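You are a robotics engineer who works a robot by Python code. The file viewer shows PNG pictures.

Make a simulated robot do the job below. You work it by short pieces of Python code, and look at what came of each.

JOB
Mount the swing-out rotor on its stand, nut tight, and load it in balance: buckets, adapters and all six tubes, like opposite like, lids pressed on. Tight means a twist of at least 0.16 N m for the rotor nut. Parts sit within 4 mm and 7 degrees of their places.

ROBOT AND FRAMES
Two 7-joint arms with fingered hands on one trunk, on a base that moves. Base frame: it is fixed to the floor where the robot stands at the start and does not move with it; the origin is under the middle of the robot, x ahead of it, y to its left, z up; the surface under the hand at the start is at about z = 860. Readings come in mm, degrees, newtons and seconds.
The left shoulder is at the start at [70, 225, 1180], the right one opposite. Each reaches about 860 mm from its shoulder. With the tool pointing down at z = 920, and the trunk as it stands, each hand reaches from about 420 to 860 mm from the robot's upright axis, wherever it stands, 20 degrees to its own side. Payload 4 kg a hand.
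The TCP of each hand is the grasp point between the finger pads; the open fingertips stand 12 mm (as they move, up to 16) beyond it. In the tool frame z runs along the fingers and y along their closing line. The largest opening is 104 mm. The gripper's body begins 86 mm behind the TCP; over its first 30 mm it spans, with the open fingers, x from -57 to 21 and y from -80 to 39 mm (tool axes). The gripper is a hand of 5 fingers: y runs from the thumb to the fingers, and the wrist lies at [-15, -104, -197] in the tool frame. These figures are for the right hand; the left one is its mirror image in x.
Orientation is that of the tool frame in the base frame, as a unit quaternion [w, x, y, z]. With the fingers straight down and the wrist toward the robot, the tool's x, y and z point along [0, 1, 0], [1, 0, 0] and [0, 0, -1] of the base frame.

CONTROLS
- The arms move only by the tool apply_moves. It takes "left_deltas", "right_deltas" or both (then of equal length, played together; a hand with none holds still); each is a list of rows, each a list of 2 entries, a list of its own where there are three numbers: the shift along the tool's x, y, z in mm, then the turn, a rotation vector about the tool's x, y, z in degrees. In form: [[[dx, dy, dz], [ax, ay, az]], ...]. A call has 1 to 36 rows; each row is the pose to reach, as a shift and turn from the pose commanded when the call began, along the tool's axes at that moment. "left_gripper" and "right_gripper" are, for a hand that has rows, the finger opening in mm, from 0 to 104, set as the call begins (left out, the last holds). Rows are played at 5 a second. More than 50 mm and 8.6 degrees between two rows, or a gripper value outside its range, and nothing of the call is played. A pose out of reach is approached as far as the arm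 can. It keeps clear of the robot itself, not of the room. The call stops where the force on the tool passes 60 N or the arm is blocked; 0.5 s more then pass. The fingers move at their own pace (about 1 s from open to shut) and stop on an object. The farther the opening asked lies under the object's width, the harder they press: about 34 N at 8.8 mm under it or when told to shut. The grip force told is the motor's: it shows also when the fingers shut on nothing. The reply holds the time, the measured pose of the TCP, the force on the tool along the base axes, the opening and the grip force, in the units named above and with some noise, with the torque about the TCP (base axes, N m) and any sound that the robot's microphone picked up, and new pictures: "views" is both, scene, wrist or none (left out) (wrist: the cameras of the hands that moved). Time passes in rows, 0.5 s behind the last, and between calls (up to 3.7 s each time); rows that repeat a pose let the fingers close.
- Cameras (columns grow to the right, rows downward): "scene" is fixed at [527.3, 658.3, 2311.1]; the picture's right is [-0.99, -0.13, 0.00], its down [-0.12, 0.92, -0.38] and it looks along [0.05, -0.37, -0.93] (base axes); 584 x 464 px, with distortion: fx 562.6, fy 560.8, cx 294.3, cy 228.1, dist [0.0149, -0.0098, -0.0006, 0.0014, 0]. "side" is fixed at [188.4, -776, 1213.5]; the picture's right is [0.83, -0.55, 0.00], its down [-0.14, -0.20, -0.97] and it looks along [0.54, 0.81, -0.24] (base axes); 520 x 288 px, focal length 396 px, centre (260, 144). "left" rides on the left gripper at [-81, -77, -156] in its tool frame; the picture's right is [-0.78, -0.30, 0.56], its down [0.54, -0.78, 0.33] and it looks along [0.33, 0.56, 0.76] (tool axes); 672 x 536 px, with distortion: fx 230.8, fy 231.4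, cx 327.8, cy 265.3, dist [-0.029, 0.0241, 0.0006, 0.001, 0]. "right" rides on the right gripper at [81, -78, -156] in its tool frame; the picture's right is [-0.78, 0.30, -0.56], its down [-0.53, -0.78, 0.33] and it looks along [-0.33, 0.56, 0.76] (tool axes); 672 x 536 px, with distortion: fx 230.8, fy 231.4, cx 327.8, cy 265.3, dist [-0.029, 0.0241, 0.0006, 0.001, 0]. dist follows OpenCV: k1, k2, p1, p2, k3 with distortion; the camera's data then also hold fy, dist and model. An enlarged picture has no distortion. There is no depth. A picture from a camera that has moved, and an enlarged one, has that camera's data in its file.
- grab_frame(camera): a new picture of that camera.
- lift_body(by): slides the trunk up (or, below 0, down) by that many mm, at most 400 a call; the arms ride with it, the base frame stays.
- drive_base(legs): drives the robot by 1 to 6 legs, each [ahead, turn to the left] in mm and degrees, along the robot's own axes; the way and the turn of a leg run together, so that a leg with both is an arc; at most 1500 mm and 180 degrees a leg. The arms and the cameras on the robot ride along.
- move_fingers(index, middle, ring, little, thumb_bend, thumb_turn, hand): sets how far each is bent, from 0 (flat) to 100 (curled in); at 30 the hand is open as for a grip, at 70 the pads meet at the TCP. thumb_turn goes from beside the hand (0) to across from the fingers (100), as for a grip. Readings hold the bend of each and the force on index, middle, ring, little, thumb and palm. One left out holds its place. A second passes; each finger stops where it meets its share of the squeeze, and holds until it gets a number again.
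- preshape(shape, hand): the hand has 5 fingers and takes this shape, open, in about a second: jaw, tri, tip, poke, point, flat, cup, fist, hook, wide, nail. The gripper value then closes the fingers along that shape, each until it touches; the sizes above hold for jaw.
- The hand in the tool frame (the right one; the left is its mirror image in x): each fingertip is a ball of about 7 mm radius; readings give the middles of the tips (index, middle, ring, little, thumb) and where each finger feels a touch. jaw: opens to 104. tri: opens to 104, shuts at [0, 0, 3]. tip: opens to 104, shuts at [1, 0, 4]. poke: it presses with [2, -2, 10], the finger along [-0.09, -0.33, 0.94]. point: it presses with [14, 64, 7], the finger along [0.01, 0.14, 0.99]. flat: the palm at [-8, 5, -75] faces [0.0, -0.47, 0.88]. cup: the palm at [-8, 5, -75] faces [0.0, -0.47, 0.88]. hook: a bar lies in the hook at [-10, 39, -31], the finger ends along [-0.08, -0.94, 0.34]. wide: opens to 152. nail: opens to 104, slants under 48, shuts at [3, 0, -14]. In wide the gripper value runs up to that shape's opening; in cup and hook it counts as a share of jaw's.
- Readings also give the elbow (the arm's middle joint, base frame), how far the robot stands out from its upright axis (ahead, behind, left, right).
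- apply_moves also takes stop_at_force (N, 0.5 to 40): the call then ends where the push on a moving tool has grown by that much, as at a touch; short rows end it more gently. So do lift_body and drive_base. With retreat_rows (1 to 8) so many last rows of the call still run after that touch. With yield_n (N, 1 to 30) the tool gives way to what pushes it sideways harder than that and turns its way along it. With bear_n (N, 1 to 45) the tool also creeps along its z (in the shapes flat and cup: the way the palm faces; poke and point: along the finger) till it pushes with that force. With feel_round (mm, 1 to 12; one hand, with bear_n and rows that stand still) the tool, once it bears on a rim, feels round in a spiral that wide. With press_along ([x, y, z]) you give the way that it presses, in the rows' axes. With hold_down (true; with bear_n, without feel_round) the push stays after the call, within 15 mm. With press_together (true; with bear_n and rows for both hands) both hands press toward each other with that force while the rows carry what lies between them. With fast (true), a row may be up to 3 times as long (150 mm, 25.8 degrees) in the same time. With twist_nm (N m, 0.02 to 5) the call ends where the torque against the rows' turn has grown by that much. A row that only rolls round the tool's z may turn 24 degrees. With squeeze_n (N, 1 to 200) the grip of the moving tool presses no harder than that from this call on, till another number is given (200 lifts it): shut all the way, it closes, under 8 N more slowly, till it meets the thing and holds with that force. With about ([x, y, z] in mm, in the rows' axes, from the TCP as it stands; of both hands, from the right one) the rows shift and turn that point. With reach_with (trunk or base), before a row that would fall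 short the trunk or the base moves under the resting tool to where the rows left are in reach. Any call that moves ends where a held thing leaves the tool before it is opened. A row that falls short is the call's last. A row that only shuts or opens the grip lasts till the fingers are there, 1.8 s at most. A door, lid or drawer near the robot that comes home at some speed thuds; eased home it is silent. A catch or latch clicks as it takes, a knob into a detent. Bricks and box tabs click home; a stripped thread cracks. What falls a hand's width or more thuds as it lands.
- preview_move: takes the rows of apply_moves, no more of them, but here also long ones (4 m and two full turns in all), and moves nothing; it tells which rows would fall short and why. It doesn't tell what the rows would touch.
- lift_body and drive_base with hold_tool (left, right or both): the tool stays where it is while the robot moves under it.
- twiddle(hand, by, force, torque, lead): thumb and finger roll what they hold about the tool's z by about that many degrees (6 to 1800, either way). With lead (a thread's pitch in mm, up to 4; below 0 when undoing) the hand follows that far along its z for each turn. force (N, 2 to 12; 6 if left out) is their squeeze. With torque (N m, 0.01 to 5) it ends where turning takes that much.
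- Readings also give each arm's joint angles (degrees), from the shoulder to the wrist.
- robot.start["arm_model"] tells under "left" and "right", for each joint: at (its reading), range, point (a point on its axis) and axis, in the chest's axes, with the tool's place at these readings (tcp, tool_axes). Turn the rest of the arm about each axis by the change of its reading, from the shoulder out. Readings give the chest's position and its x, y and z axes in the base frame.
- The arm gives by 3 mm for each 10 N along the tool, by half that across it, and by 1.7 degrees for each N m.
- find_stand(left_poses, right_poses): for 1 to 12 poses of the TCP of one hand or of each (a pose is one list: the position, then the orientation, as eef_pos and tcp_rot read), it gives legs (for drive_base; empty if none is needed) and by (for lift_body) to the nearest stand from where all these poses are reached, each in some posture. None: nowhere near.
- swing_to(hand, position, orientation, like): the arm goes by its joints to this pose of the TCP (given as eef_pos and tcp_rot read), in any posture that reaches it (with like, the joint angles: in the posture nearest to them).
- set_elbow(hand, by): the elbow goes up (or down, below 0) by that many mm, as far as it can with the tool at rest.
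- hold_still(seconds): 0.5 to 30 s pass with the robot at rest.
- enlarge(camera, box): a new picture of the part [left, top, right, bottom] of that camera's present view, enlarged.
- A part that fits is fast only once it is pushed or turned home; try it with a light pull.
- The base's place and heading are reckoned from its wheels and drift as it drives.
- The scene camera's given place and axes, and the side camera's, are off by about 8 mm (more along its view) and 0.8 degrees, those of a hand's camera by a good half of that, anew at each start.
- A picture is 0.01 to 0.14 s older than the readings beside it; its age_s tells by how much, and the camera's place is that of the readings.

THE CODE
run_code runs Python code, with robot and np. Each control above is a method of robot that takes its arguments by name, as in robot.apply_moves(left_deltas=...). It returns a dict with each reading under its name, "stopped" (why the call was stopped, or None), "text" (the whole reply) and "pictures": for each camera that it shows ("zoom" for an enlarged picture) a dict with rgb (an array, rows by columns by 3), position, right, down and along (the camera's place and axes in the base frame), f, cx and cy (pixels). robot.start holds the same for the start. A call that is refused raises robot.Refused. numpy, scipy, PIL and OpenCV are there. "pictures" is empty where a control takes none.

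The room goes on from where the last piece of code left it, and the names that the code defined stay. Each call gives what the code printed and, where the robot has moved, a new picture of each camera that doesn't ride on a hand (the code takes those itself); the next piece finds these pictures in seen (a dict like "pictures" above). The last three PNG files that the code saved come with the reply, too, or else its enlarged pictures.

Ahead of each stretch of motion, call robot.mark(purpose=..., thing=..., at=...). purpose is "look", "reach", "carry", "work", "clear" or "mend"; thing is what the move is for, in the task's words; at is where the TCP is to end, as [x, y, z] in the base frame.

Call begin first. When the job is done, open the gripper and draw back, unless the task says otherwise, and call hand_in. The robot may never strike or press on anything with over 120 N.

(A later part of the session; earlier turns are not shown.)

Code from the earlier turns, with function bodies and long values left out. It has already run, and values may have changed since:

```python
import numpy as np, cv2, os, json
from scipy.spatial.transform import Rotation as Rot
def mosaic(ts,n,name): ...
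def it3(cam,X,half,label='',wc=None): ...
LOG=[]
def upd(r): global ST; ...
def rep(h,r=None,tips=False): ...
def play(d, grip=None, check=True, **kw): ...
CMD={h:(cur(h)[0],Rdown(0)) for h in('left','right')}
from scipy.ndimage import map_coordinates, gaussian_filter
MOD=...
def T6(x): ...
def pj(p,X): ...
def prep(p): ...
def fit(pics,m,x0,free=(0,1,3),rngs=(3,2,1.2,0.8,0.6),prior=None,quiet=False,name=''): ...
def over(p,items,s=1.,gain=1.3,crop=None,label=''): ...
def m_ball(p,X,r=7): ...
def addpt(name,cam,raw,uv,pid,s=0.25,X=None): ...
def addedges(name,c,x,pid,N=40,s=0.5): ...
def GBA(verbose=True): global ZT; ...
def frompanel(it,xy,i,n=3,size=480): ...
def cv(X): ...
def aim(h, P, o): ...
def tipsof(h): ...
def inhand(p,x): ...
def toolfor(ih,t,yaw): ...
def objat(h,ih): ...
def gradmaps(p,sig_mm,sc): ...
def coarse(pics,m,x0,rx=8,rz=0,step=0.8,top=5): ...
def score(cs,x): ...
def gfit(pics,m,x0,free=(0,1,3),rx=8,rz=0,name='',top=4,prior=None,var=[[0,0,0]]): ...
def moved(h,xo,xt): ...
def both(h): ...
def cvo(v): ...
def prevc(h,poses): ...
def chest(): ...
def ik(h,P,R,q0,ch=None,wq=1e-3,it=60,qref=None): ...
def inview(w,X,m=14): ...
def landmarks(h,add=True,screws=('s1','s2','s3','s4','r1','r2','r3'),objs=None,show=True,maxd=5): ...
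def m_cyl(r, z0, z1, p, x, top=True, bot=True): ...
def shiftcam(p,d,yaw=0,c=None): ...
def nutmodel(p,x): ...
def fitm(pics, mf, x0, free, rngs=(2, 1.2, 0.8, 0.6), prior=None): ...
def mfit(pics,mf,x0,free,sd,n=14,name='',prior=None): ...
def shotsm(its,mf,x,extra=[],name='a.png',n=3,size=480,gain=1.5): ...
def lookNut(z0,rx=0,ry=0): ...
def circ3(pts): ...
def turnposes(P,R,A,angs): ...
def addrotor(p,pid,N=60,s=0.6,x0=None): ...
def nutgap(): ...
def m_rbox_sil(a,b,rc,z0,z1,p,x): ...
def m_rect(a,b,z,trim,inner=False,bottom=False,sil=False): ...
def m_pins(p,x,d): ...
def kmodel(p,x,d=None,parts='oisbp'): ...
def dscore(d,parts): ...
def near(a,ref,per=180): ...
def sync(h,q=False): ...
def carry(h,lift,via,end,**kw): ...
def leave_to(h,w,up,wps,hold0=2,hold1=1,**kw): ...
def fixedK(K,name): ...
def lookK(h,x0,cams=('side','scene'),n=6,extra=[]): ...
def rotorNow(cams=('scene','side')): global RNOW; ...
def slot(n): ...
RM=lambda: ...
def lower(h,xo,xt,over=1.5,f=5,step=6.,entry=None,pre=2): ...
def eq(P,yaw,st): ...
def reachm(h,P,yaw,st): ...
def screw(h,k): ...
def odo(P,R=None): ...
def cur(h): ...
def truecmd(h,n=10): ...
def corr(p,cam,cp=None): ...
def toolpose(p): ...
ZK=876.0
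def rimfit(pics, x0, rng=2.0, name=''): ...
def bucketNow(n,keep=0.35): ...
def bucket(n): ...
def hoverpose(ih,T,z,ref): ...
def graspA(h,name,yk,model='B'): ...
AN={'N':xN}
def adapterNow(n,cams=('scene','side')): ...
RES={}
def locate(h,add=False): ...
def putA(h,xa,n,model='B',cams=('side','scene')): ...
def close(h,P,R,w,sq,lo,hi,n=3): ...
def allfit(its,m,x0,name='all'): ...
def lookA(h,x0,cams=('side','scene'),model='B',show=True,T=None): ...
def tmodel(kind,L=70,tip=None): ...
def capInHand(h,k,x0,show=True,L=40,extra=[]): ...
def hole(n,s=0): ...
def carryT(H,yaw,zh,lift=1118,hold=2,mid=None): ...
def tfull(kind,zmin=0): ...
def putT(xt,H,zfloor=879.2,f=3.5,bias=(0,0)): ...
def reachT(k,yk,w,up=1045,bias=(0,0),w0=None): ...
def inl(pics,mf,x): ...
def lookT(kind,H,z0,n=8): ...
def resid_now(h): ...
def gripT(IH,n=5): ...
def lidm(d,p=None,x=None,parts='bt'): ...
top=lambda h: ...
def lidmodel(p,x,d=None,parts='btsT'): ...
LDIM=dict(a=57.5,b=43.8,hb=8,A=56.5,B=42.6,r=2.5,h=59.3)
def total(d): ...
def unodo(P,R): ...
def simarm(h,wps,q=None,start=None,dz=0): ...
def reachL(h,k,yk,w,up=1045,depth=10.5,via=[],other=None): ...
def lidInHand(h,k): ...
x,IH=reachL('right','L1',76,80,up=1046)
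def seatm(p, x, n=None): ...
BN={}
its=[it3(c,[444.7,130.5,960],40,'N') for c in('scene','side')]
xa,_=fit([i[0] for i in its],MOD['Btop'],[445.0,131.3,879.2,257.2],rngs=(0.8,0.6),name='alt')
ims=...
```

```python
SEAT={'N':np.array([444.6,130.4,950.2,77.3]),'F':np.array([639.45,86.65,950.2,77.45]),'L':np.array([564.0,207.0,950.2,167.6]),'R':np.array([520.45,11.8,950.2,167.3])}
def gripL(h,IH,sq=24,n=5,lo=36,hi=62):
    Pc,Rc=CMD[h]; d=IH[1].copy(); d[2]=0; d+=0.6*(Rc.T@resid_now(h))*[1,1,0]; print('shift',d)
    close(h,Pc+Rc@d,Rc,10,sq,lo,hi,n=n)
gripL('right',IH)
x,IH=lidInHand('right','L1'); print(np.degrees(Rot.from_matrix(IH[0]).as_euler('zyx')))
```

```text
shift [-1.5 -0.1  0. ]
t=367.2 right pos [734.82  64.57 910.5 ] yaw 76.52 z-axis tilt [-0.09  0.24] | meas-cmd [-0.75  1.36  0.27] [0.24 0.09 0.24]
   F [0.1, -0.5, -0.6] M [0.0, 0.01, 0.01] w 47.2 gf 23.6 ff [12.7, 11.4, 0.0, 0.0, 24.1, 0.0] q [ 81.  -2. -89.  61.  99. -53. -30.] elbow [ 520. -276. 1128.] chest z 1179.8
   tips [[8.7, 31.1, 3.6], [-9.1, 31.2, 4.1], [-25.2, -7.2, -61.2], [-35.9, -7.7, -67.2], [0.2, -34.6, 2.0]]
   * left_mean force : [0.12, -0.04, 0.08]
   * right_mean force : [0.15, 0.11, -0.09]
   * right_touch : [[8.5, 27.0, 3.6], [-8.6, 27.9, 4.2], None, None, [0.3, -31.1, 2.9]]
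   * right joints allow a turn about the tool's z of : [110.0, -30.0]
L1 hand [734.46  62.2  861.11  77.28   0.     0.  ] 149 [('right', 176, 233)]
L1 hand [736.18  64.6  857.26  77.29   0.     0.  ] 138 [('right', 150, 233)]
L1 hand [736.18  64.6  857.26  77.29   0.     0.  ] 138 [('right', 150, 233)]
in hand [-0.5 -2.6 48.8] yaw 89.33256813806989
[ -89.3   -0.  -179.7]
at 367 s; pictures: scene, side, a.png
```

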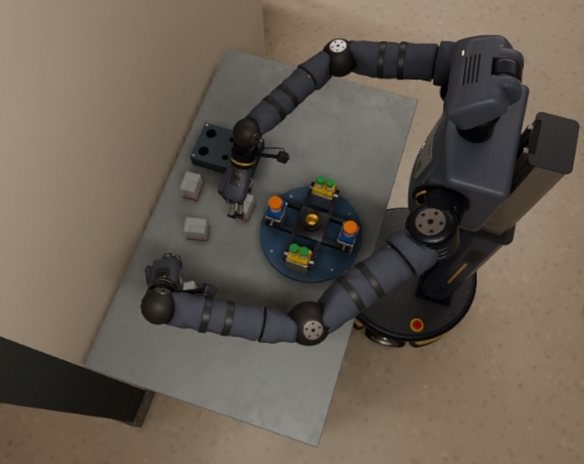

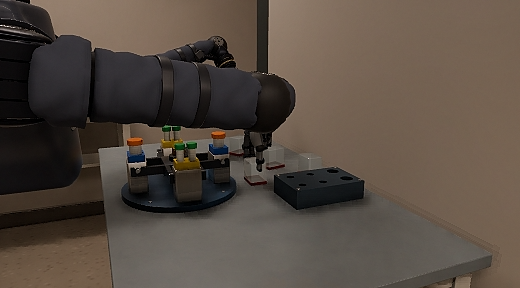

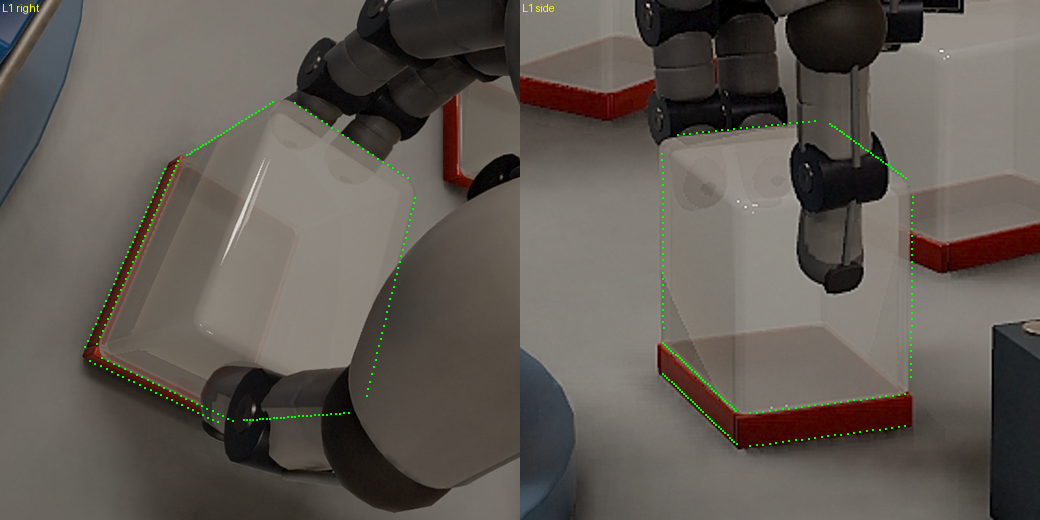

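```python
def carryL(h,IH,n,ref,zb,via=[],zc=1020):
    T=SEAT[n]; (P,R),ty=hoverpose(IH,T,zb,ref); dz=P[2]-zb
    robot.mark(purpose='carry',thing='lid',at=[float(P[0]),float(P[1]),float(950.2+dz)])
    carry(h,zc+dz+4,via+[([P[0],P[1],zc+dz],R)],(P,R),rad=45); return ty
def lookL(h,x0,cams=('side','scene'),n=8,sd=[1.6,1.6,1.2,.5,.5,.5],size=480):
    fx=locate(h); C=np.array([x0[0],x0[1],x0[2]+15])
    its=[fx(it3(h,C,62,'L'))]+[it3(c,C,58,'L') for c in cams]; ps=[i[0] for i in its]
    x=mfit(ps,lidmodel,x0,range(6),sd,n=n,name='lid all',prior=[5,5,5,2,1,1]); f=inl(ps,lidmodel,x); print(np.round(f,2).tolist())
    if min(f[1:])>0.2:
        x2=mfit(ps[1:],lidmodel,x,(0,1,2,3),[.5,.5,.5,.3,0,0],n=3,name='lid fixed'); print('fixed-all',(x2-x)[:4])
    shotsm(its,lidmodel,x,size=size); return x,its
IH=(IH[0],np.array([-0.5,-2.3,49.4]))
ty=carryL('right',IH,'N',77,1004)
xl,its=lookL('right',[*SEAT['N'][:2],1004,ty,0,0]); print('off',xl[:4]-[*SEAT['N'][:2],1004,ty])
```

```text
t=370.7 right pos [ 445.89  130.74 1053.9 ] yaw 76.52 z-axis tilt [-0.09  0.24] | meas-cmd [ 1.32 -1.8   0.49] [-0.    0.17 -0.11]
   F [-0.8, -1.3, 0.3] M [0.01, 0.03, 0.0] w 46.3 gf 24.0 ff [12.5, 11.2, 0.0, 0.0, 23.9, 0.1] q [108.  -2. -87. 117.  84. -53.  40.] elbow [ 511. -271. 1280.] chest z 1175.2
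   * left_mean force : [0.35, -0.39, -0.21]
   * right_mean force : [0.2, 0.17, -0.14]
   * right_touch : [[8.6, 26.7, 4.2], [-8.4, 27.4, 4.3], None, None, [0.7, -29.8, 3.0]]
   * right joints allow a turn about the tool's z of : [40.0, -90.0]
  rotor right [543.62 110.83 920.56 -12.74   0.     0.  ] d [ 1.21  1.47 -0.54  0.08] score 260 alt [] [('right', 324, 769)]
   true-cmd [ 0.7 -1.4  0.8]
lid all [ 445.38  129.   1004.69   77.3     0.28   -0.38] 306 [('right', 145, 233), ('side', 130, 176), ('scene', 94, 163)]
lid all [ 445.38  129.   1004.69   77.31    0.27   -0.38] 303 [('right', 145, 233), ('side', 126, 172), ('scene', 95, 163)]
lid all [ 444.79  127.28 1005.51   77.78    1.12   -0.8 ] 277 [('right', 124, 233), ('side', 188, 233), ('scene', 20, 163)]
[0.62, 0.74, 0.58]
lid fixed [ 445.24  128.9  1004.68   76.97    0.28   -0.38] 172 [('side', 102, 163), ('scene', 99, 163)]
lid fixed [ 445.24  128.9  1004.68   76.97    0.28   -0.38] 172 [('side', 102, 163), ('scene', 99, 163)]
lid fixed [ 445.24  128.9  1004.68   76.97    0.28   -0.38] 172 [('side', 102, 163), ('scene', 99, 163)]
fixed-all [-0.1 -0.1 -0.  -0.3]
off [ 0.8 -1.4  0.7  0. ]
at 371 s; pictures: scene, side, a.png
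```

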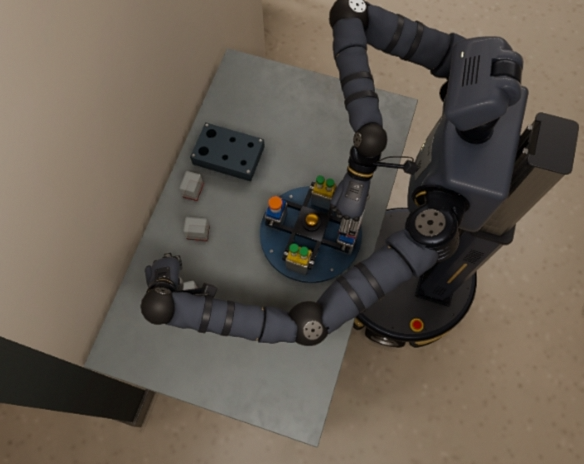

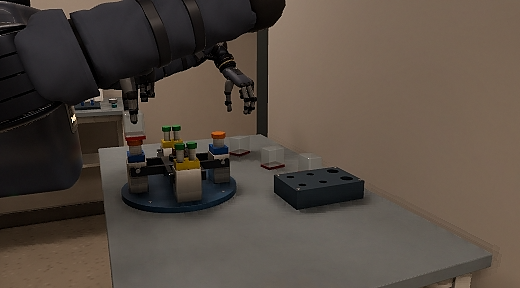

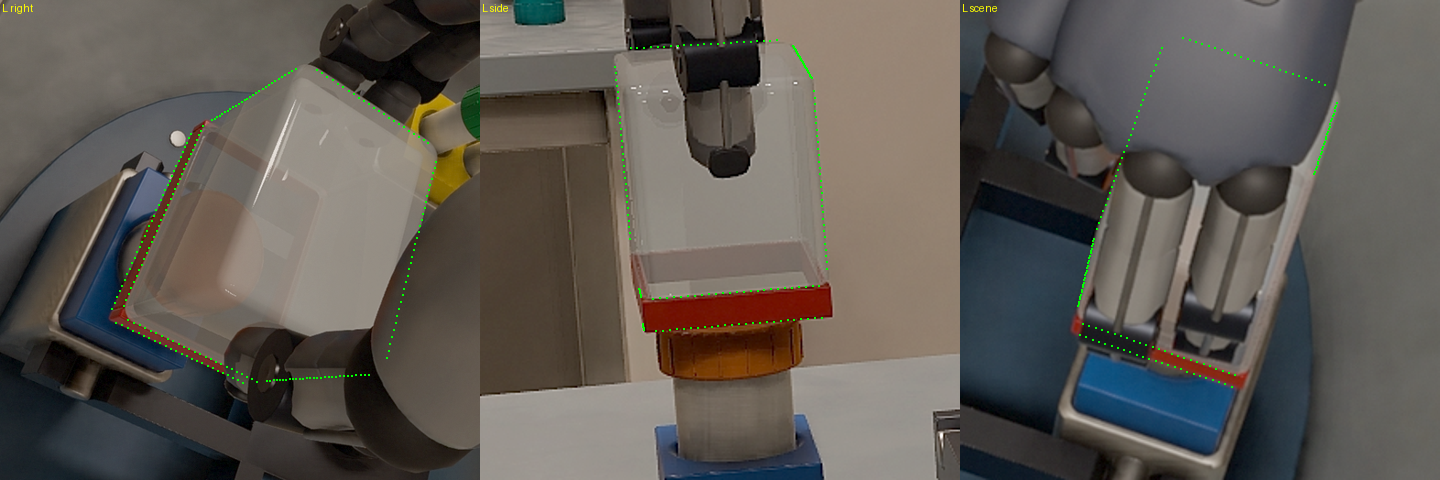

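```python
def downL(h,xl,n,z=969.5,k=0.65):
    T=SEAT[n]; ty=near(T[3],xl[3]); xo=np.array(xl,float); xo[:3]-=k*RES[h]
    z0=xo[2]; zs=[z0-1.5,z0-5]+list(np.linspace(z0-5,z+1.5,max(2,int(np.ceil((z0-5-z)/7))+1))[1:])+[z]
    r=play({h:[moved(h,xo,[T[0],T[1],zz,ty]) for zz in zs]},stop_at_force=3); rep(h,r)
    if r['stopped']: sync(h); raise RuntimeError('stopped')
    x,its=lookL(h,[T[0],T[1],z,ty,0,0],sd=[.8,.8,.8,.3,.3,.3],n=6); print('off',x[:4]-[T[0],T[1],z,ty]); return x,its
xl,its=downL('right',[445.3,129.0,1004.7,77.2,0.25,-0.3],'N')
```

```text
t=372.9 right pos [ 445.6   134.24 1018.1 ] yaw 76.52 z-axis tilt [0.03 0.23] | meas-cmd [ 1.02  1.   -0.63] [ 0.23 -0.24 -0.21]
   F [-0.6, -0.4, -0.9] M [-0.01, -0.01, -0.01] w 46.3 gf 24.0 ff [12.5, 11.3, 0.0, 0.0, 23.9, 0.0] q [105.  -3. -92. 117.  77. -50.  43.] elbow [ 516. -266. 1261.] chest z 1175.7
   * right_touch : [[9.7, 26.6, 4.1], [-7.6, 28.3, 4.7], None, None, [0.1, -30.3, 3.5]]
   * right joints allow a turn about the tool's z of : [40.0, -90.0]
  rotor right [542.87 109.59 919.9  -12.78   0.     0.  ] d [ 0.46  0.24 -1.21  0.05] score 245 alt [] [('right', 314, 765)]
   true-cmd [ 0.4  1.3 -0.5]
lid all [444.07 128.89 969.65  77.82   0.89  -1.1 ] 305 [('right', 141, 233), ('side', 186, 233), ('scene', 45, 163)]
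lid all [444.6  130.52 968.47  76.79  -0.49  -0.3 ] 259 [('right', 128, 233), ('side', 101, 163), ('scene', 83, 163)]
lid all [444.6  130.52 968.47  76.79  -0.49  -0.3 ] 259 [('right', 128, 233), ('side', 101, 163), ('scene', 83, 163)]
[0.61, 0.79, 0.28]
lid fixed [444.11 128.83 969.67  78.01   0.89  -1.1 ] 219 [('side', 186, 233), ('scene', 79, 195)]
lid fixed [444.11 128.83 969.67  78.01   0.89  -1.1 ] 219 [('side', 186, 233), ('scene', 79, 195)]
lid fixed [444.11 128.83 969.67  78.01   0.89  -1.1 ] 219 [('side', 186, 233), ('scene', 79, 195)]
fixed-all [ 0.  -0.1  0.   0.2]
off [-0.5 -1.5  0.1  0.5]
at 373 s; pictures: scene, side, a.png
```

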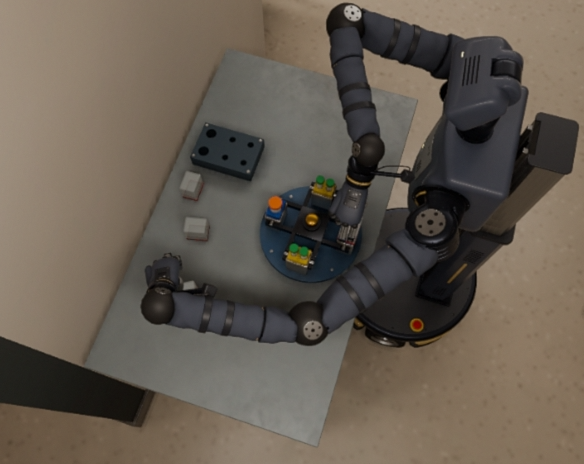

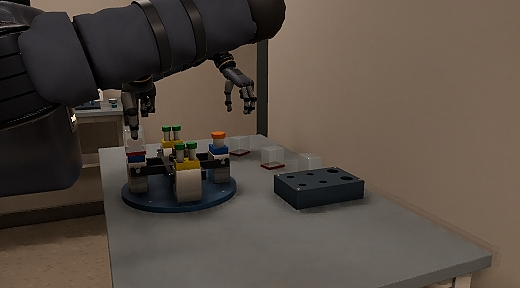

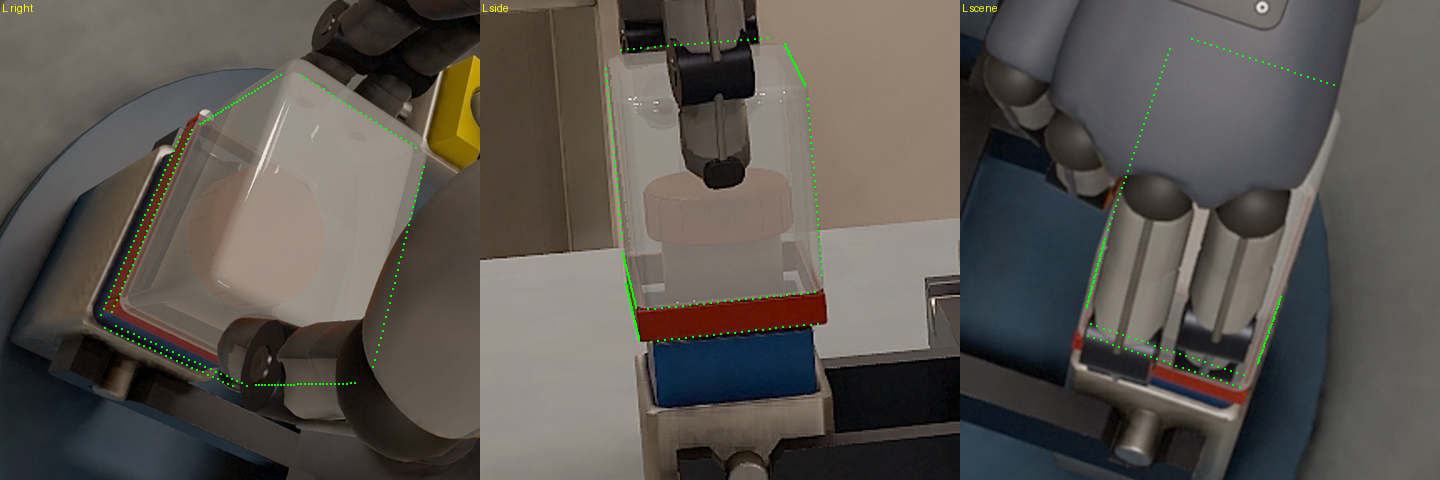

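```python
print(its[0][0].keys())
def redpic(p):
    a=p['rgb'].astype(float); R,G,B=a[...,0],a[...,1],a[...,2]
    red=np.clip((R-1.25*G-0.25*B)/(R+G+B+25)*2.2,0,1)
    q={k:v for k,v in p.items() if k in('position','right','down','along','f','cx','cy','cam','mask')}
    q['rgb']=np.repeat((40+200*red)[...,None],3,2).astype(np.uint8); return q
rits=[(redpic(i[0]),)+tuple(i[1:]) for i in its]
band=lambda p,x:lidmodel(p,x,parts='bt')
x1=mfit([i[0] for i in rits],band,[445,132,969,77.3,0,0],(0,1,2,3),[1,1,1,.3,0,0],n=8,name='band')
x2=mfit([i[0] for i in rits[1:]],band,[445,132,969,77.3,0,0],(0,1,2,3),[1,1,1,.3,0,0],n=8,name='band fixed')
mosaic([over(p,[(band(p,x1),x1)],480/(2*rad),1,(uv,rad),lb).resize((480,480)) for p,uv,rad,lb in rits]+[over(p,[(lidmodel(p,x1),x1)],480/(2*rad),1.5,(uv,rad),lb).resize((480,480)) for p,uv,rad,lb in its],3,'a.png')
```

```text
dict_keys(['position', 'right', 'down', 'along', 'f', 'cx', 'cy', 'age_s', 'rgb', 'cam', 'raw', 'g'])
band [445.12 132.46 968.14  77.45   0.     0.  ] 204 [('right', 109, 120), ('side', 90, 120), ('scene', 29, 50)]
band [445.12 132.46 968.14  77.45   0.     0.  ] 204 [('right', 109, 120), ('side', 90, 120), ('scene', 29, 50)]
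band [445.12 132.46 968.14  77.45   0.     0.  ] 204 [('right', 109, 120), ('side', 90, 120), ('scene', 29, 50)]
band fixed [445.06 132.28 967.91  77.52   0.     0.  ] 110 [('side', 97, 120), ('scene', 30, 50)]
band fixed [445.06 132.28 967.91  77.52   0.     0.  ] 110 [('side', 97, 120), ('scene', 30, 50)]
band fixed [445.06 132.28 967.91  77.52   0.     0.  ] 110 [('side', 97, 120), ('scene', 30, 50)]
at 373 s; pictures: a.png
```

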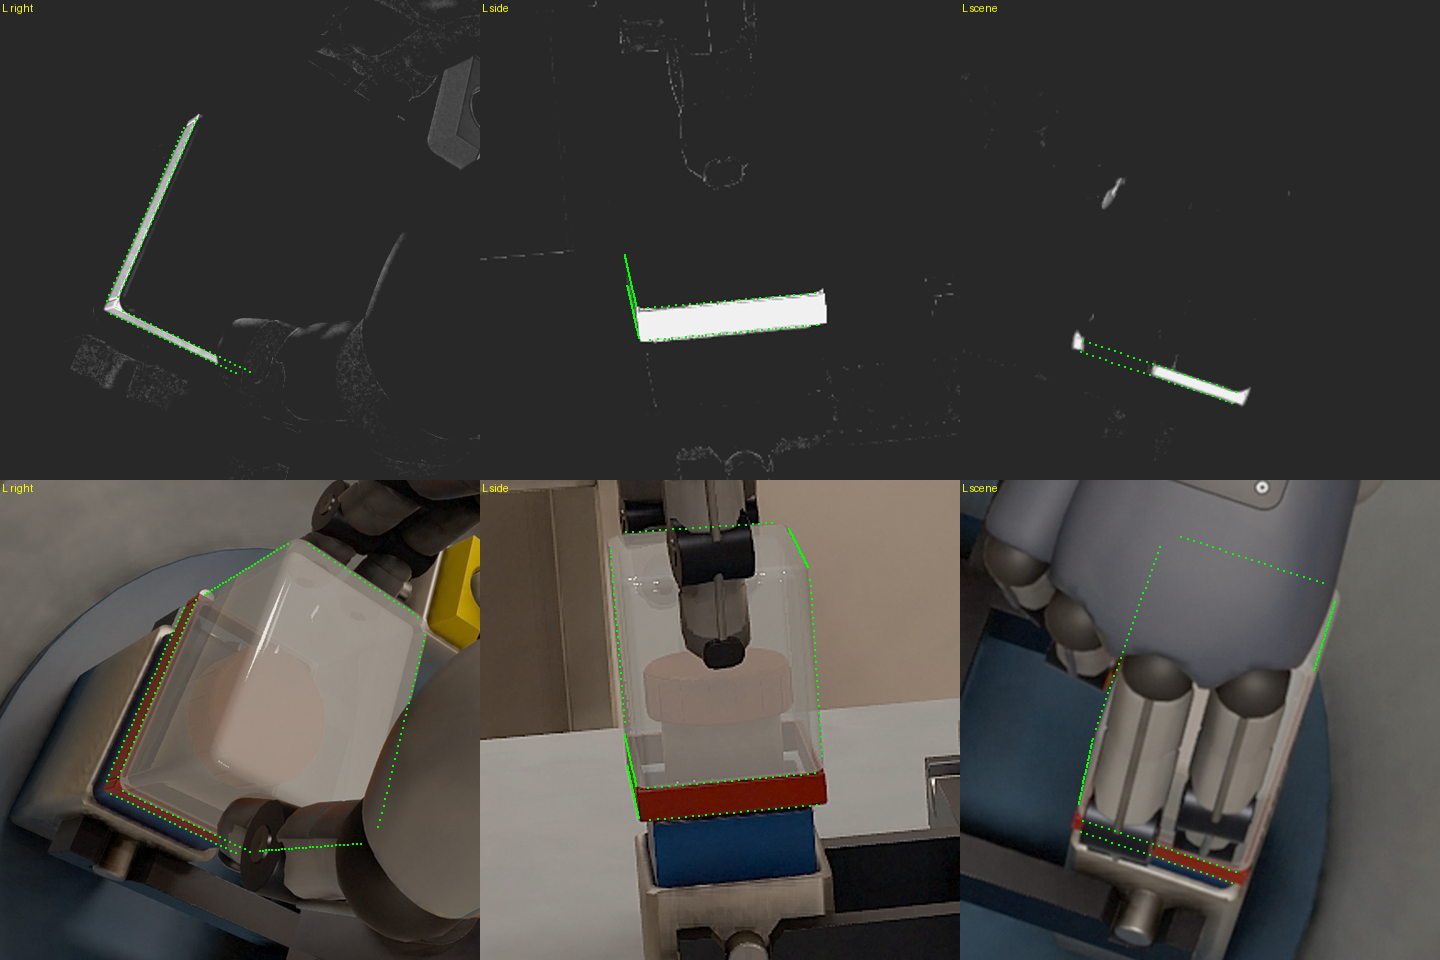

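```python
def lookL(h,x0,cams=('side','scene'),n=6,sd=[1.5,1.5,1.2,.4,0,0],size=440,tilt=False):
    fx=locate(h); x0=np.array(x0,float); C=np.array([x0[0],x0[1],x0[2]+15])
    its=[fx(it3(h,C,62,'L'))]+[it3(c,C,58,'L') for c in cams]; rp=[redpic(i[0]) for i in its]
    xs=x0.copy(); xs[:3]+=RES[h]*[1,1,.7]
    x=mfit(rp,band,xs,(0,1,2,3),sd,n=n,name='band all'); f=inl(rp,band,x); print(np.round(f,2).tolist())
    if len(cams)>1 and min(f[1:])>0.15:
        x2,_=fitm(rp[1:],band,x,(0,1,2,3),rngs=(1.2,.8,.6)); print('fixed-all',(x2-x)[:4])
    mf2=lambda p,x:band(p,x) if p.get('red') else lidmodel(p,x,parts='sT')
    for p in rp: p['red']=True
    x3,_=fitm(rp+[i[0] for i in its],mf2,x,range(6),rngs=(1.0,.8,.6),prior=[2,2,2,1,1,1]); print('with tilt',x3.round(2).tolist())
    if tilt: x=x3
    print('off',x[:4]-x0[:4]); shotsm(its,lidmodel,x,size=size); return x,its
T=SEAT['N']; xo=np.array([445.1,132.1,968.3,77.45,0,0])
r=play({'right':[moved('right',xo,[T[0],T[1],968.3,T[3]])]*2}); rep('right',r)
xl,its=lookL('right',[T[0],T[1],968.3,T[3],0,0])
```

```text
t=373.5 right pos [ 444.2   132.65 1017.8 ] yaw 76.52 z-axis tilt [-0.09  0.24] | meas-cmd [ 0.11  1.1  -0.93] [ 0.25 -0.13 -0.06]
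   F [0.9, 1.0, -0.8] M [0.01, -0.02, 0.03] w 46.3 gf 23.6 ff [12.7, 10.8, 0.0, 0.0, 23.5, 0.1] q [105.  -3. -92. 118.  77. -50.  44.] elbow [ 516. -269. 1264.] chest z 1175.7
   * right_touch : [[8.1, 28.5, 3.9], [-9.0, 26.8, 4.2], None, None, [2.8, -31.8, 3.1]]
   * right joints allow a turn about the tool's z of : [40.0, -90.0]
  rotor right [543.39 109.42 921.08 -12.78   0.     0.  ] d [ 0.98  0.07 -0.03  0.04] score 238 alt [] [('right', 300, 765)]
   true-cmd [-0.7  1.3 -0.5]
band all [442.04 130.53 968.03  74.03   0.     0.  ] 155 [('right', 109, 120), ('side', 40, 50), ('scene', 36, 120)]
band all [442.97 130.47 967.9   75.89   0.     0.  ] 111 [('right', 71, 120), ('side', 36, 50), ('scene', 26, 50)]
band all [442.97 130.47 967.9   75.89   0.     0.  ] 111 [('right', 71, 120), ('side', 36, 50), ('scene', 26, 50)]
[0.91, 0.8, 0.3]
fixed-all [-0.6 -0.1 -0.  -0.5]
with tilt [441.96, 130.68, 968.08, 73.68, 0.25, 0.14]
off [-2.6  0.1 -0.3 -3.3]
at 374 s; pictures: scene, side, a.png
```

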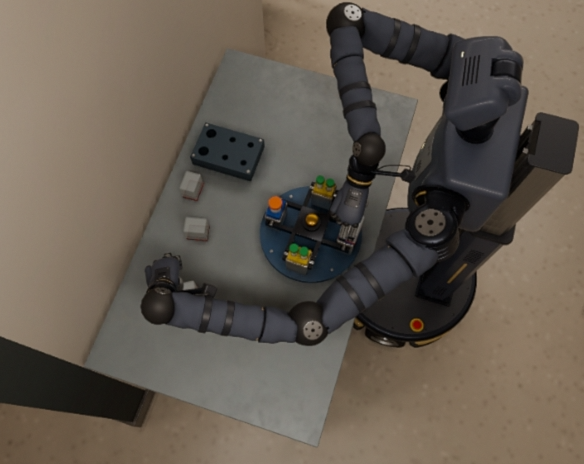

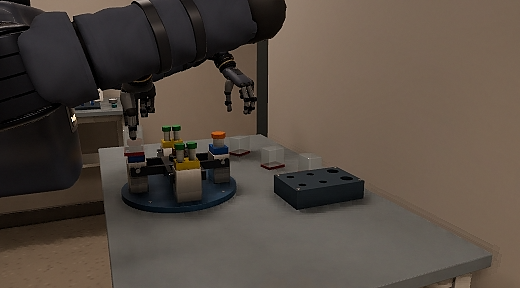

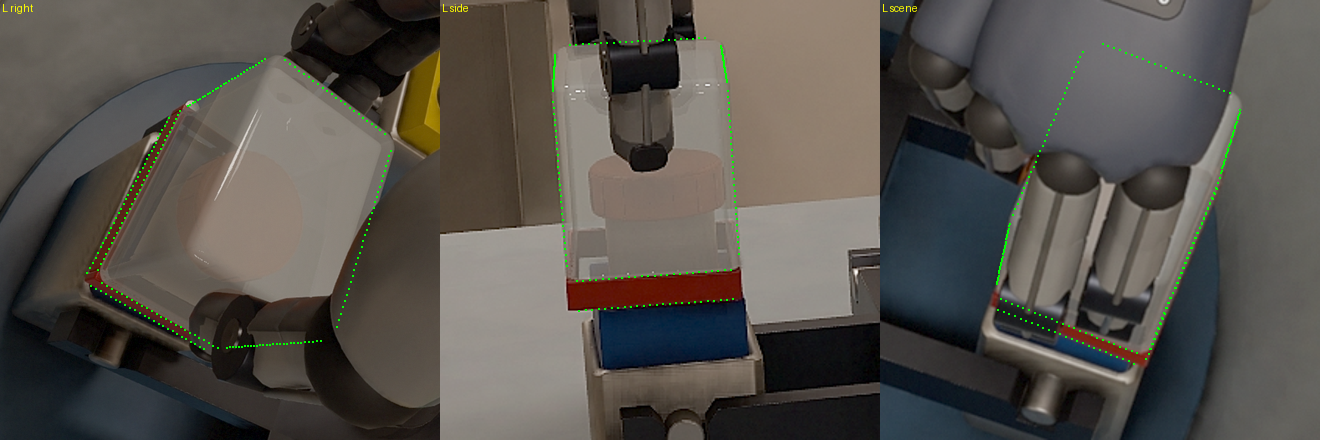

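```python
for s in LOG[-6:]:
    print(s['time'],s['right_fingertips'][:2],s['right_fingertips'][4],s['right_bend'],s['right_finger forces'],s['right_wrist_force'],s['right_moment'])
r=upd(robot.grab_frame(camera='right')); print(r['text'])
xl,its=lookL('right',[442,130.5,968.3,74,0,0],size=520)
```

```text
362.6 [[8.1, 11.9, 5.5], [-8.8, 12.6, 4.5]] [-0.1, -16.7, 3.1] [66.0, 66.0, 100.0, 100.0, 64.0, 100.0] [7.1, 2.3, 0.0, 0.0, 8.5, 0.0] [0.3, -0.6, 1.2] [-0.01, -0.01, -0.01]
365.7 [[7.5, 46.9, 3.6], [-8.8, 47.1, 4.4]] [0.3, -48.6, 2.0] [40.0, 39.0, 95.0, 96.0, 39.0, 99.0] [0.0, 0.1, 0.0, 0.1, 0.0, 0.0] [0.8, -0.2, 0.7] [0.0, -0.01, 0.0]
367.2 [[8.7, 31.1, 3.6], [-9.1, 31.2, 4.1]] [0.2, -34.6, 2.0] [51.0, 51.0, 99.0, 100.0, 54.0, 100.0] [12.7, 11.4, 0.0, 0.0, 24.1, 0.0] [0.1, -0.5, -0.6] [0.0, 0.01, 0.01]
370.7 [[8.7, 31.1, 3.6], [-7.6, 32.2, 3.7]] [0.2, -34.6, 2.0] [51.0, 51.0, 100.0, 100.0, 55.0, 100.0] [12.5, 11.2, 0.0, 0.0, 23.9, 0.1] [-0.8, -1.3, 0.3] [0.01, 0.03, 0.0]
372.9 [[8.7, 31.1, 3.6], [-7.6, 32.2, 3.7]] [0.2, -34.6, 2.0] [51.0, 51.0, 100.0, 100.0, 55.0, 100.0] [12.5, 11.3, 0.0, 0.0, 23.9, 0.0] [-0.6, -0.4, -0.9] [-0.01, -0.01, -0.01]
373.5 [[7.7, 31.8, 4.7], [-7.5, 31.0, 4.1]] [2.3, -35.0, 3.2] [51.0, 52.0, 100.0, 100.0, 55.0, 99.0] [12.7, 10.8, 0.0, 0.0, 23.5, 0.1] [0.9, 1.0, -0.8] [0.01, -0.02, 0.03]
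taken
  rotor right [543.39 109.42 921.08 -12.79   0.     0.  ] d [ 0.98  0.06 -0.03  0.04] score 239 alt [] [('right', 302, 765)]
   true-cmd [-0.7  1.3 -0.5]
band all [442.05 130.52 968.    74.04   0.     0.  ] 158 [('right', 109, 120), ('side', 46, 50), ('scene', 38, 120)]
band all [442.05 130.52 968.    74.04   0.     0.  ] 158 [('right', 109, 120), ('side', 46, 50), ('scene', 38, 120)]
band all [442.05 130.52 968.    74.04   0.     0.  ] 158 [('right', 109, 120), ('side', 46, 50), ('scene', 38, 120)]
[0.91, 0.92, 0.32]
fixed-all [-0.5 -0.1 -0.  -0.3]
with tilt [441.94, 130.72, 968.04, 73.65, 0.26, 0.24]
off [ 0.1  0.  -0.3  0. ]
at 374 s; pictures: a.png
```

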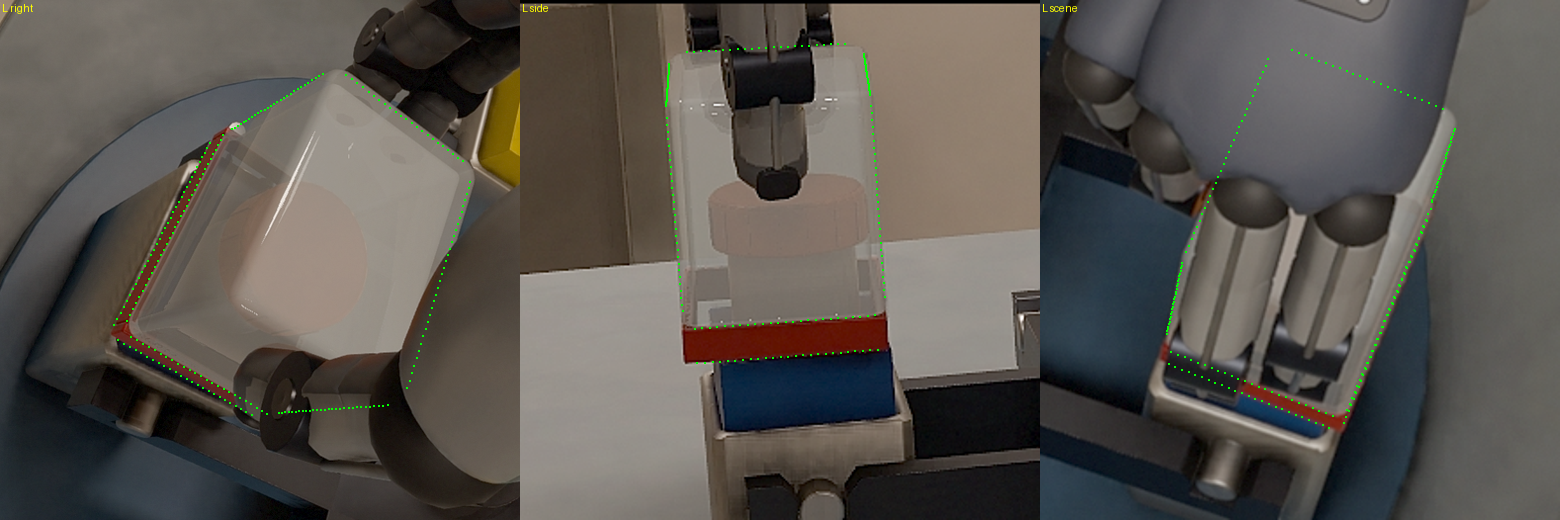

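```python
xo=np.array([441.95,130.6,968.3,73.75,0,0])
A=moved('right',xo,[T[0]-1.2,T[1],968.5,T[3]-1.6]); B=moved('right',xo,[T[0]-0.2,T[1],968.5,T[3]])
r=play({'right':[A,B,B]}); rep('right',r,True)
xl,its=lookL('right',[T[0],T[1],968.3,T[3],0,0])
```

```text
t=374.3 right pos [ 447.2   132.84 1017.9 ] yaw 80.21 z-axis tilt [-0.22  0.13] | meas-cmd [ 0.72  1.36 -1.03] [0.15 0.   0.07]
   F [-0.4, -0.3, -0.4] M [-0.02, 0.04, 0.03] w 46.3 gf 24.1 ff [12.4, 11.8, 0.0, 0.0, 24.1, 0.0] q [104.  -3. -92. 116.  81. -49.  36.] elbow [ 516. -274. 1258.] chest z 1175.7
   tips [[8.0, 30.8, 4.6], [-7.5, 31.0, 4.1], [-24.7, -4.6, -66.2], [-38.1, -6.3, -70.8], [-0.1, -35.5, 2.8]]
   * right_touch : [[7.5, 26.5, 4.2], [-9.1, 27.1, 3.7], None, None, [0.4, -31.0, 2.8]]
   * right joints allow a turn about the tool's z of : [40.0, -90.0]
  rotor right [543.95 109.97 921.03 -12.68   0.     0.  ] d [ 1.54  0.61 -0.08  0.15] score 260 alt [] [('right', 321, 769)]
   true-cmd [ 0.5  1.1 -0.5]
band all [447.76 132.3  967.87  79.67   0.     0.  ] 189 [('right', 93, 120), ('side', 106, 120), ('scene', 16, 50)]
band all [447.76 132.3  967.87  79.67   0.     0.  ] 189 [('right', 93, 120), ('side', 106, 120), ('scene', 16, 50)]
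band all [444.95 130.53 968.62  79.52   0.     0.  ] 141 [('right', 78, 120), ('side', 54, 120), ('scene', 23, 50)]
[0.78, 0.88, 0.32]
fixed-all [-0.   0.2  0.   0.2]
with tilt [447.69, 132.43, 967.96, 80.15, 0.07, 0.14]
off [ 3.2  1.9 -0.4  2.4]
at 374 s; pictures: scene, side, a.png
```

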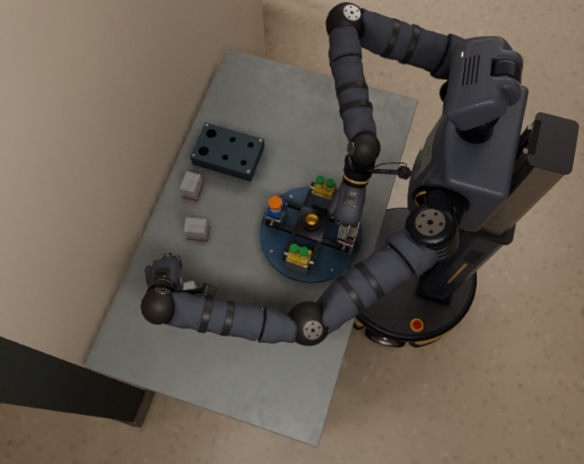

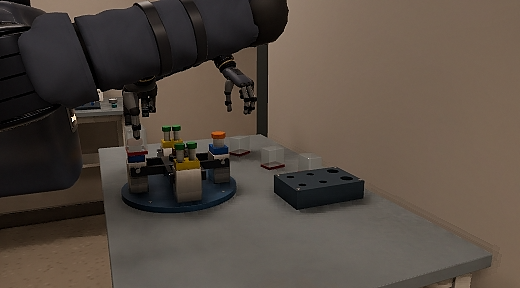

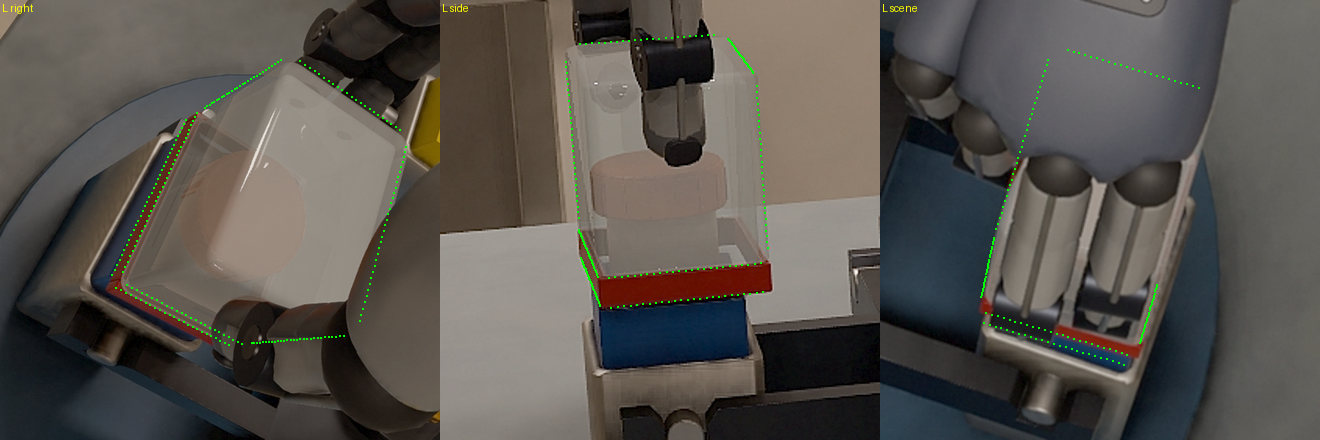

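```python
from scipy.optimize import minimize
def fillfit(rp,x0,rng=3.6,rz=2,ryaw=(0,)):
    x0=np.array(x0,float); d=LDIM; D=[]
    for p in rp:
        R,t=T6(x0); ln=[]
        for z in(-2.2,1.5,4,6.5,10.2):
            m=m_rect(d['a'],d['b'],z,1.,bottom=True); ln.append(m[:,:3])
        v=p['position']-(m[:,:3]@R.T+t); v/=np.linalg.norm(v,axis=1)[:,None]; vis=np.sum(v*(m[:,6:9]@R.T),1)>0.08
        sc=p['f']/((x0[:3]-p['position'])@p['along'])
        D.append((p,np.array(ln)[:,vis].reshape(-1,3),gaussian_filter((p['rgb'][...,0]-40.)/200,0.35*sc)))
    def S(y):
        R,t=T6([*y,x0[4],x0[5]]); s=0
        for p,X,g in D:
            if not len(X): continue
            uv,_=pj(p,X@R.T+t); v=map_coordinates(g,[uv[:,1],uv[:,0]],order=1,mode='nearest').reshape(5,-1); s+=(v[1:4].mean(0)-0.5*(v[0]+v[4])).sum()
        return s
    c=[(S(x0[:4]+[a,b,z,w]),a,b,z,w) for a in np.arange(-rng,rng+.1,1.2) for b in np.arange(-rng,rng+.1,1.2) for z in(-rz,0,rz) for w in ryaw]
    c.sort(reverse=True); res=[]
    for k in c[:3]:
        s0=x0[:4]+k[1:]; r=minimize(lambda y:-S(y),s0,method='Nelder-Mead',options=dict(initial_simplex=np.vstack([s0,s0+np.eye(4)*0.7]),xatol=.03,fatol=.01)); res.append((r.fun,r.x))
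    res.sort(key=lambda t:t[0]); return np.r_[res[0][1],x0[4:]]
def lookL(h,x0,cams=('side','scene'),size=440,tilt=False):
    fx=locate(h); x0=np.array(x0,float); C=np.array([x0[0],x0[1],x0[2]+15])
    its=[fx(it3(h,C,62,'L'))]+[it3(c,C,58,'L') for c in cams]; rp=[redpic(i[0]) for i in its]
    x=fillfit(rp,x0,ryaw=(-2,0,2)); print('fill',x[:4].round(2).tolist())
    x,_=fitm(rp,band,x,(0,1,2,3),rngs=(.8,.6)); f=inl(rp,band,x); print('edge',x[:4].round(2).tolist(),np.round(f,2).tolist())
    if len(cams)>1 and min(f[1:])>0.15:
        x2=fillfit(rp[1:],x,rng=0,rz=0); print('fixed-all',(x2-x)[:4])
    mf2=lambda p,x:band(p,x) if p.get('red') else lidmodel(p,x,parts='sT')
    for p in rp: p['red']=True
    x3,_=fitm(rp+[i[0] for i in its],mf2,x,range(6),rngs=(1.0,.8,.6),prior=[2,2,2,1,1,1]); print('with tilt',x3.round(2).tolist())
    if tilt: x=x3
    ih=inhand(its[0][0],x); print('off',x[:4]-x0[:4],'in hand',ih[1],round(np.degrees(np.arctan2(ih[0][1,0],ih[0][0,0])),1)); shotsm(its,lidmodel,x,size=size); return x,its
xl,its=lookL('right',[T[0],T[1],968.3,T[3],0,0],size=520)
```

```text
rotor right [543.94 109.97 921.03 -12.68   0.     0.  ] d [ 1.54  0.61 -0.08  0.15] score 257 alt [] [('right', 320, 769)]
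   true-cmd [ 0.5  1.1 -0.5]
fill [447.11, 130.07, 969.01, 79.49]
edge [447.15, 130.13, 968.62, 79.74] [0.92, 0.79, 0.6]
fixed-all [-0.2 -0.3 -0.1 -0.2]
with tilt [447.14, 130.17, 968.5, 79.82, -0.12, 0.22]
off [ 2.5 -0.3  0.3  2.4] in hand [ 0.6 -3.1 49.7] 90.5
at 374 s; pictures: a.png
```

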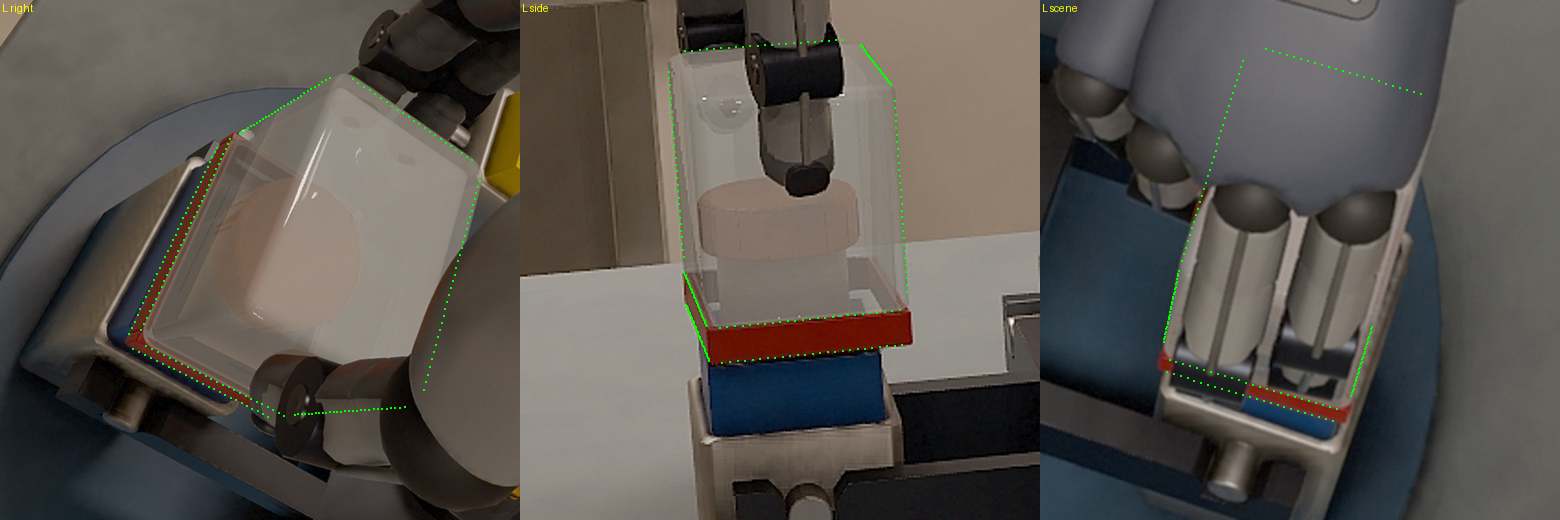

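```python
xo=np.array([447.0,130.1,968.7,79.8,0,0])
A=moved('right',xo,[T[0]+1.2,T[1],968.7,T[3]+1.2]); B=moved('right',xo,[T[0]+0.2,T[1],968.7,T[3]])
r=play({'right':[A,B,B,B]},squeeze_n=14); rep('right',r,True)
xl,its=lookL('right',[T[0],T[1],968.5,T[3],0,0])
```

```text
t=375.5 right pos [ 444.8   132.35 1018.3 ] yaw 77.91 z-axis tilt [-0.33  0.15] | meas-cmd [ 0.46  0.55 -0.63] [0.16 0.11 0.28]
   F [0.4, -0.7, -0.5] M [-0.01, 0.0, 0.03] w 49.2 gf 14.3 ff [7.6, 6.7, 0.0, 0.0, 14.2, 0.0] q [105.  -3. -92. 117.  79. -50.  40.] elbow [ 516. -270. 1260.] chest z 1175.7
   tips [[8.7, 31.3, 3.6], [-7.5, 31.0, 4.1], [-24.7, -4.6, -66.2], [-38.1, -6.3, -70.8], [-0.1, -35.8, 2.9]]
   * left_mean force : [-0.07, 0.0, 0.0]
   * right_mean force : [-0.17, 0.02, -0.45]
   * right_touch : [[9.5, 26.1, 4.6], [-9.0, 27.4, 4.4], None, None, [-1.0, -30.5, 3.4]]
   * right joints allow a turn about the tool's z of : [40.0, -90.0]
  rotor right [542.2  110.08 921.12 -12.78   0.     0.  ] d [-0.2   0.73  0.02  0.05] score 243 alt [] [('right', 299, 767)]
   true-cmd [ 0.1  1.  -0.1]
fill [444.28, 129.45, 969.26, 79.59]
edge [444.31, 129.38, 968.81, 79.8] [0.88, 0.86, 0.54]
fixed-all [-0.4 -0.1  0.  -0.1]
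with tilt [444.2, 129.47, 968.78, 79.79, 0.07, 0.65]
off [-0.3 -1.   0.3  2.5] in hand [-1.3 -3.9 50. ] 88.2
at 375 s; pictures: scene, side, a.png
```

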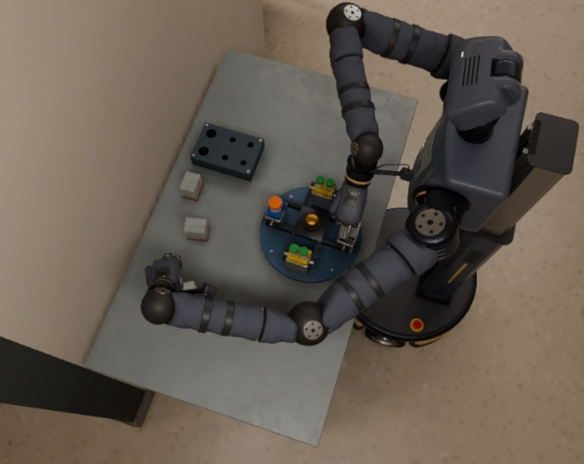

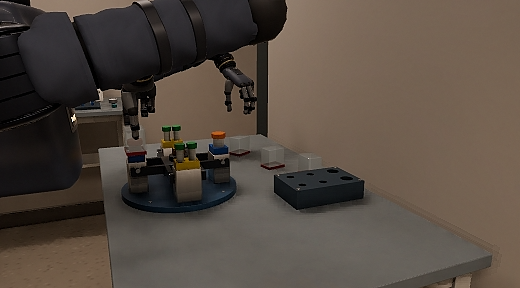

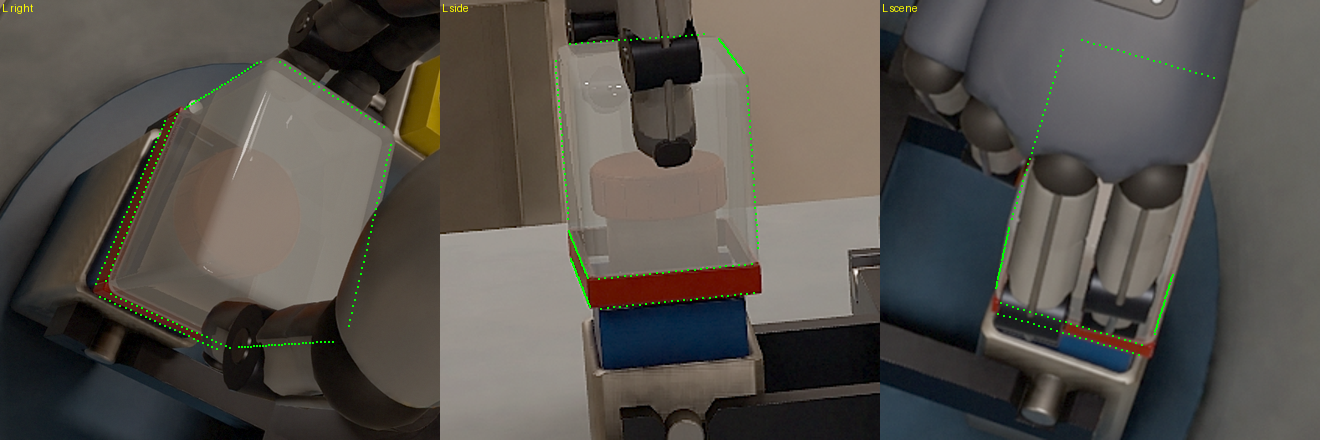

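```python
xo=np.array([444.2,129.4,968.9,79.3,0,0]); dzl=cur('right')[0][2]-968.8
zs=[968.6,968,967,966,964.5,962,958.5,955,952.5,950.5,949]
r=play({'right':[moved('right',xo,[T[0],T[1],z,T[3]]) for z in zs]},stop_at_force=3); rep('right',r,True)
if r['stopped']: sync('right')
zb=cur('right')[0][2]-dzl; print('bottom',zb)
xl,its=lookL('right',[T[0],T[1],zb,T[3],0,0])
```

```text
t=378.1 right pos [ 444.    133.85 1000.9 ] yaw 75.71 z-axis tilt [-0.31  0.27] | meas-cmd [-0.82  1.06  1.87] [0.27 0.09 0.08]
   F [0.3, 0.3, 2.2] M [0.01, 0.01, 0.01] w 49.7 gf 13.6 ff [8.3, 6.6, 0.0, 0.0, 14.1, 0.0] q [100.  -4. -93. 118.  72. -53.  45.] elbow [ 523. -267. 1235.] chest z 1179.3
   tips [[8.7, 31.3, 3.6], [-7.5, 31.0, 4.1], [-24.7, -4.6, -66.2], [-38.1, -6.3, -70.8], [-0.1, -36.1, 2.4]]
   * right_touch : [[9.4, 26.6, 4.1], [-9.3, 27.3, 4.1], None, None, [0.1, -31.4, 3.3]]
   * right joints allow a turn about the tool's z of : [40.0, -100.0]
   * heard : snap
bottom 951.4
  rotor right [543.57 109.54 921.3  -12.73   0.     0.  ] d [1.16 0.19 0.19 0.09] score 245 alt [] [('right', 307, 765)]
   true-cmd [-0.9  0.9  1.1]
fill [444.01, 130.34, 951.24, 76.19]
edge [444.07, 130.42, 950.91, 76.31] [0.9, 0.98, 0.28]
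fixed-all [-0.3 -0.5 -0.1 -0.5]
with tilt [444.14, 130.46, 951.02, 76.39, 0.1, -0.62]
off [-0.5  0.  -0.5 -1. ] in hand [-0.2 -3.4 49.4] 89.4
at 378 s; pictures: scene, side, a.png
```

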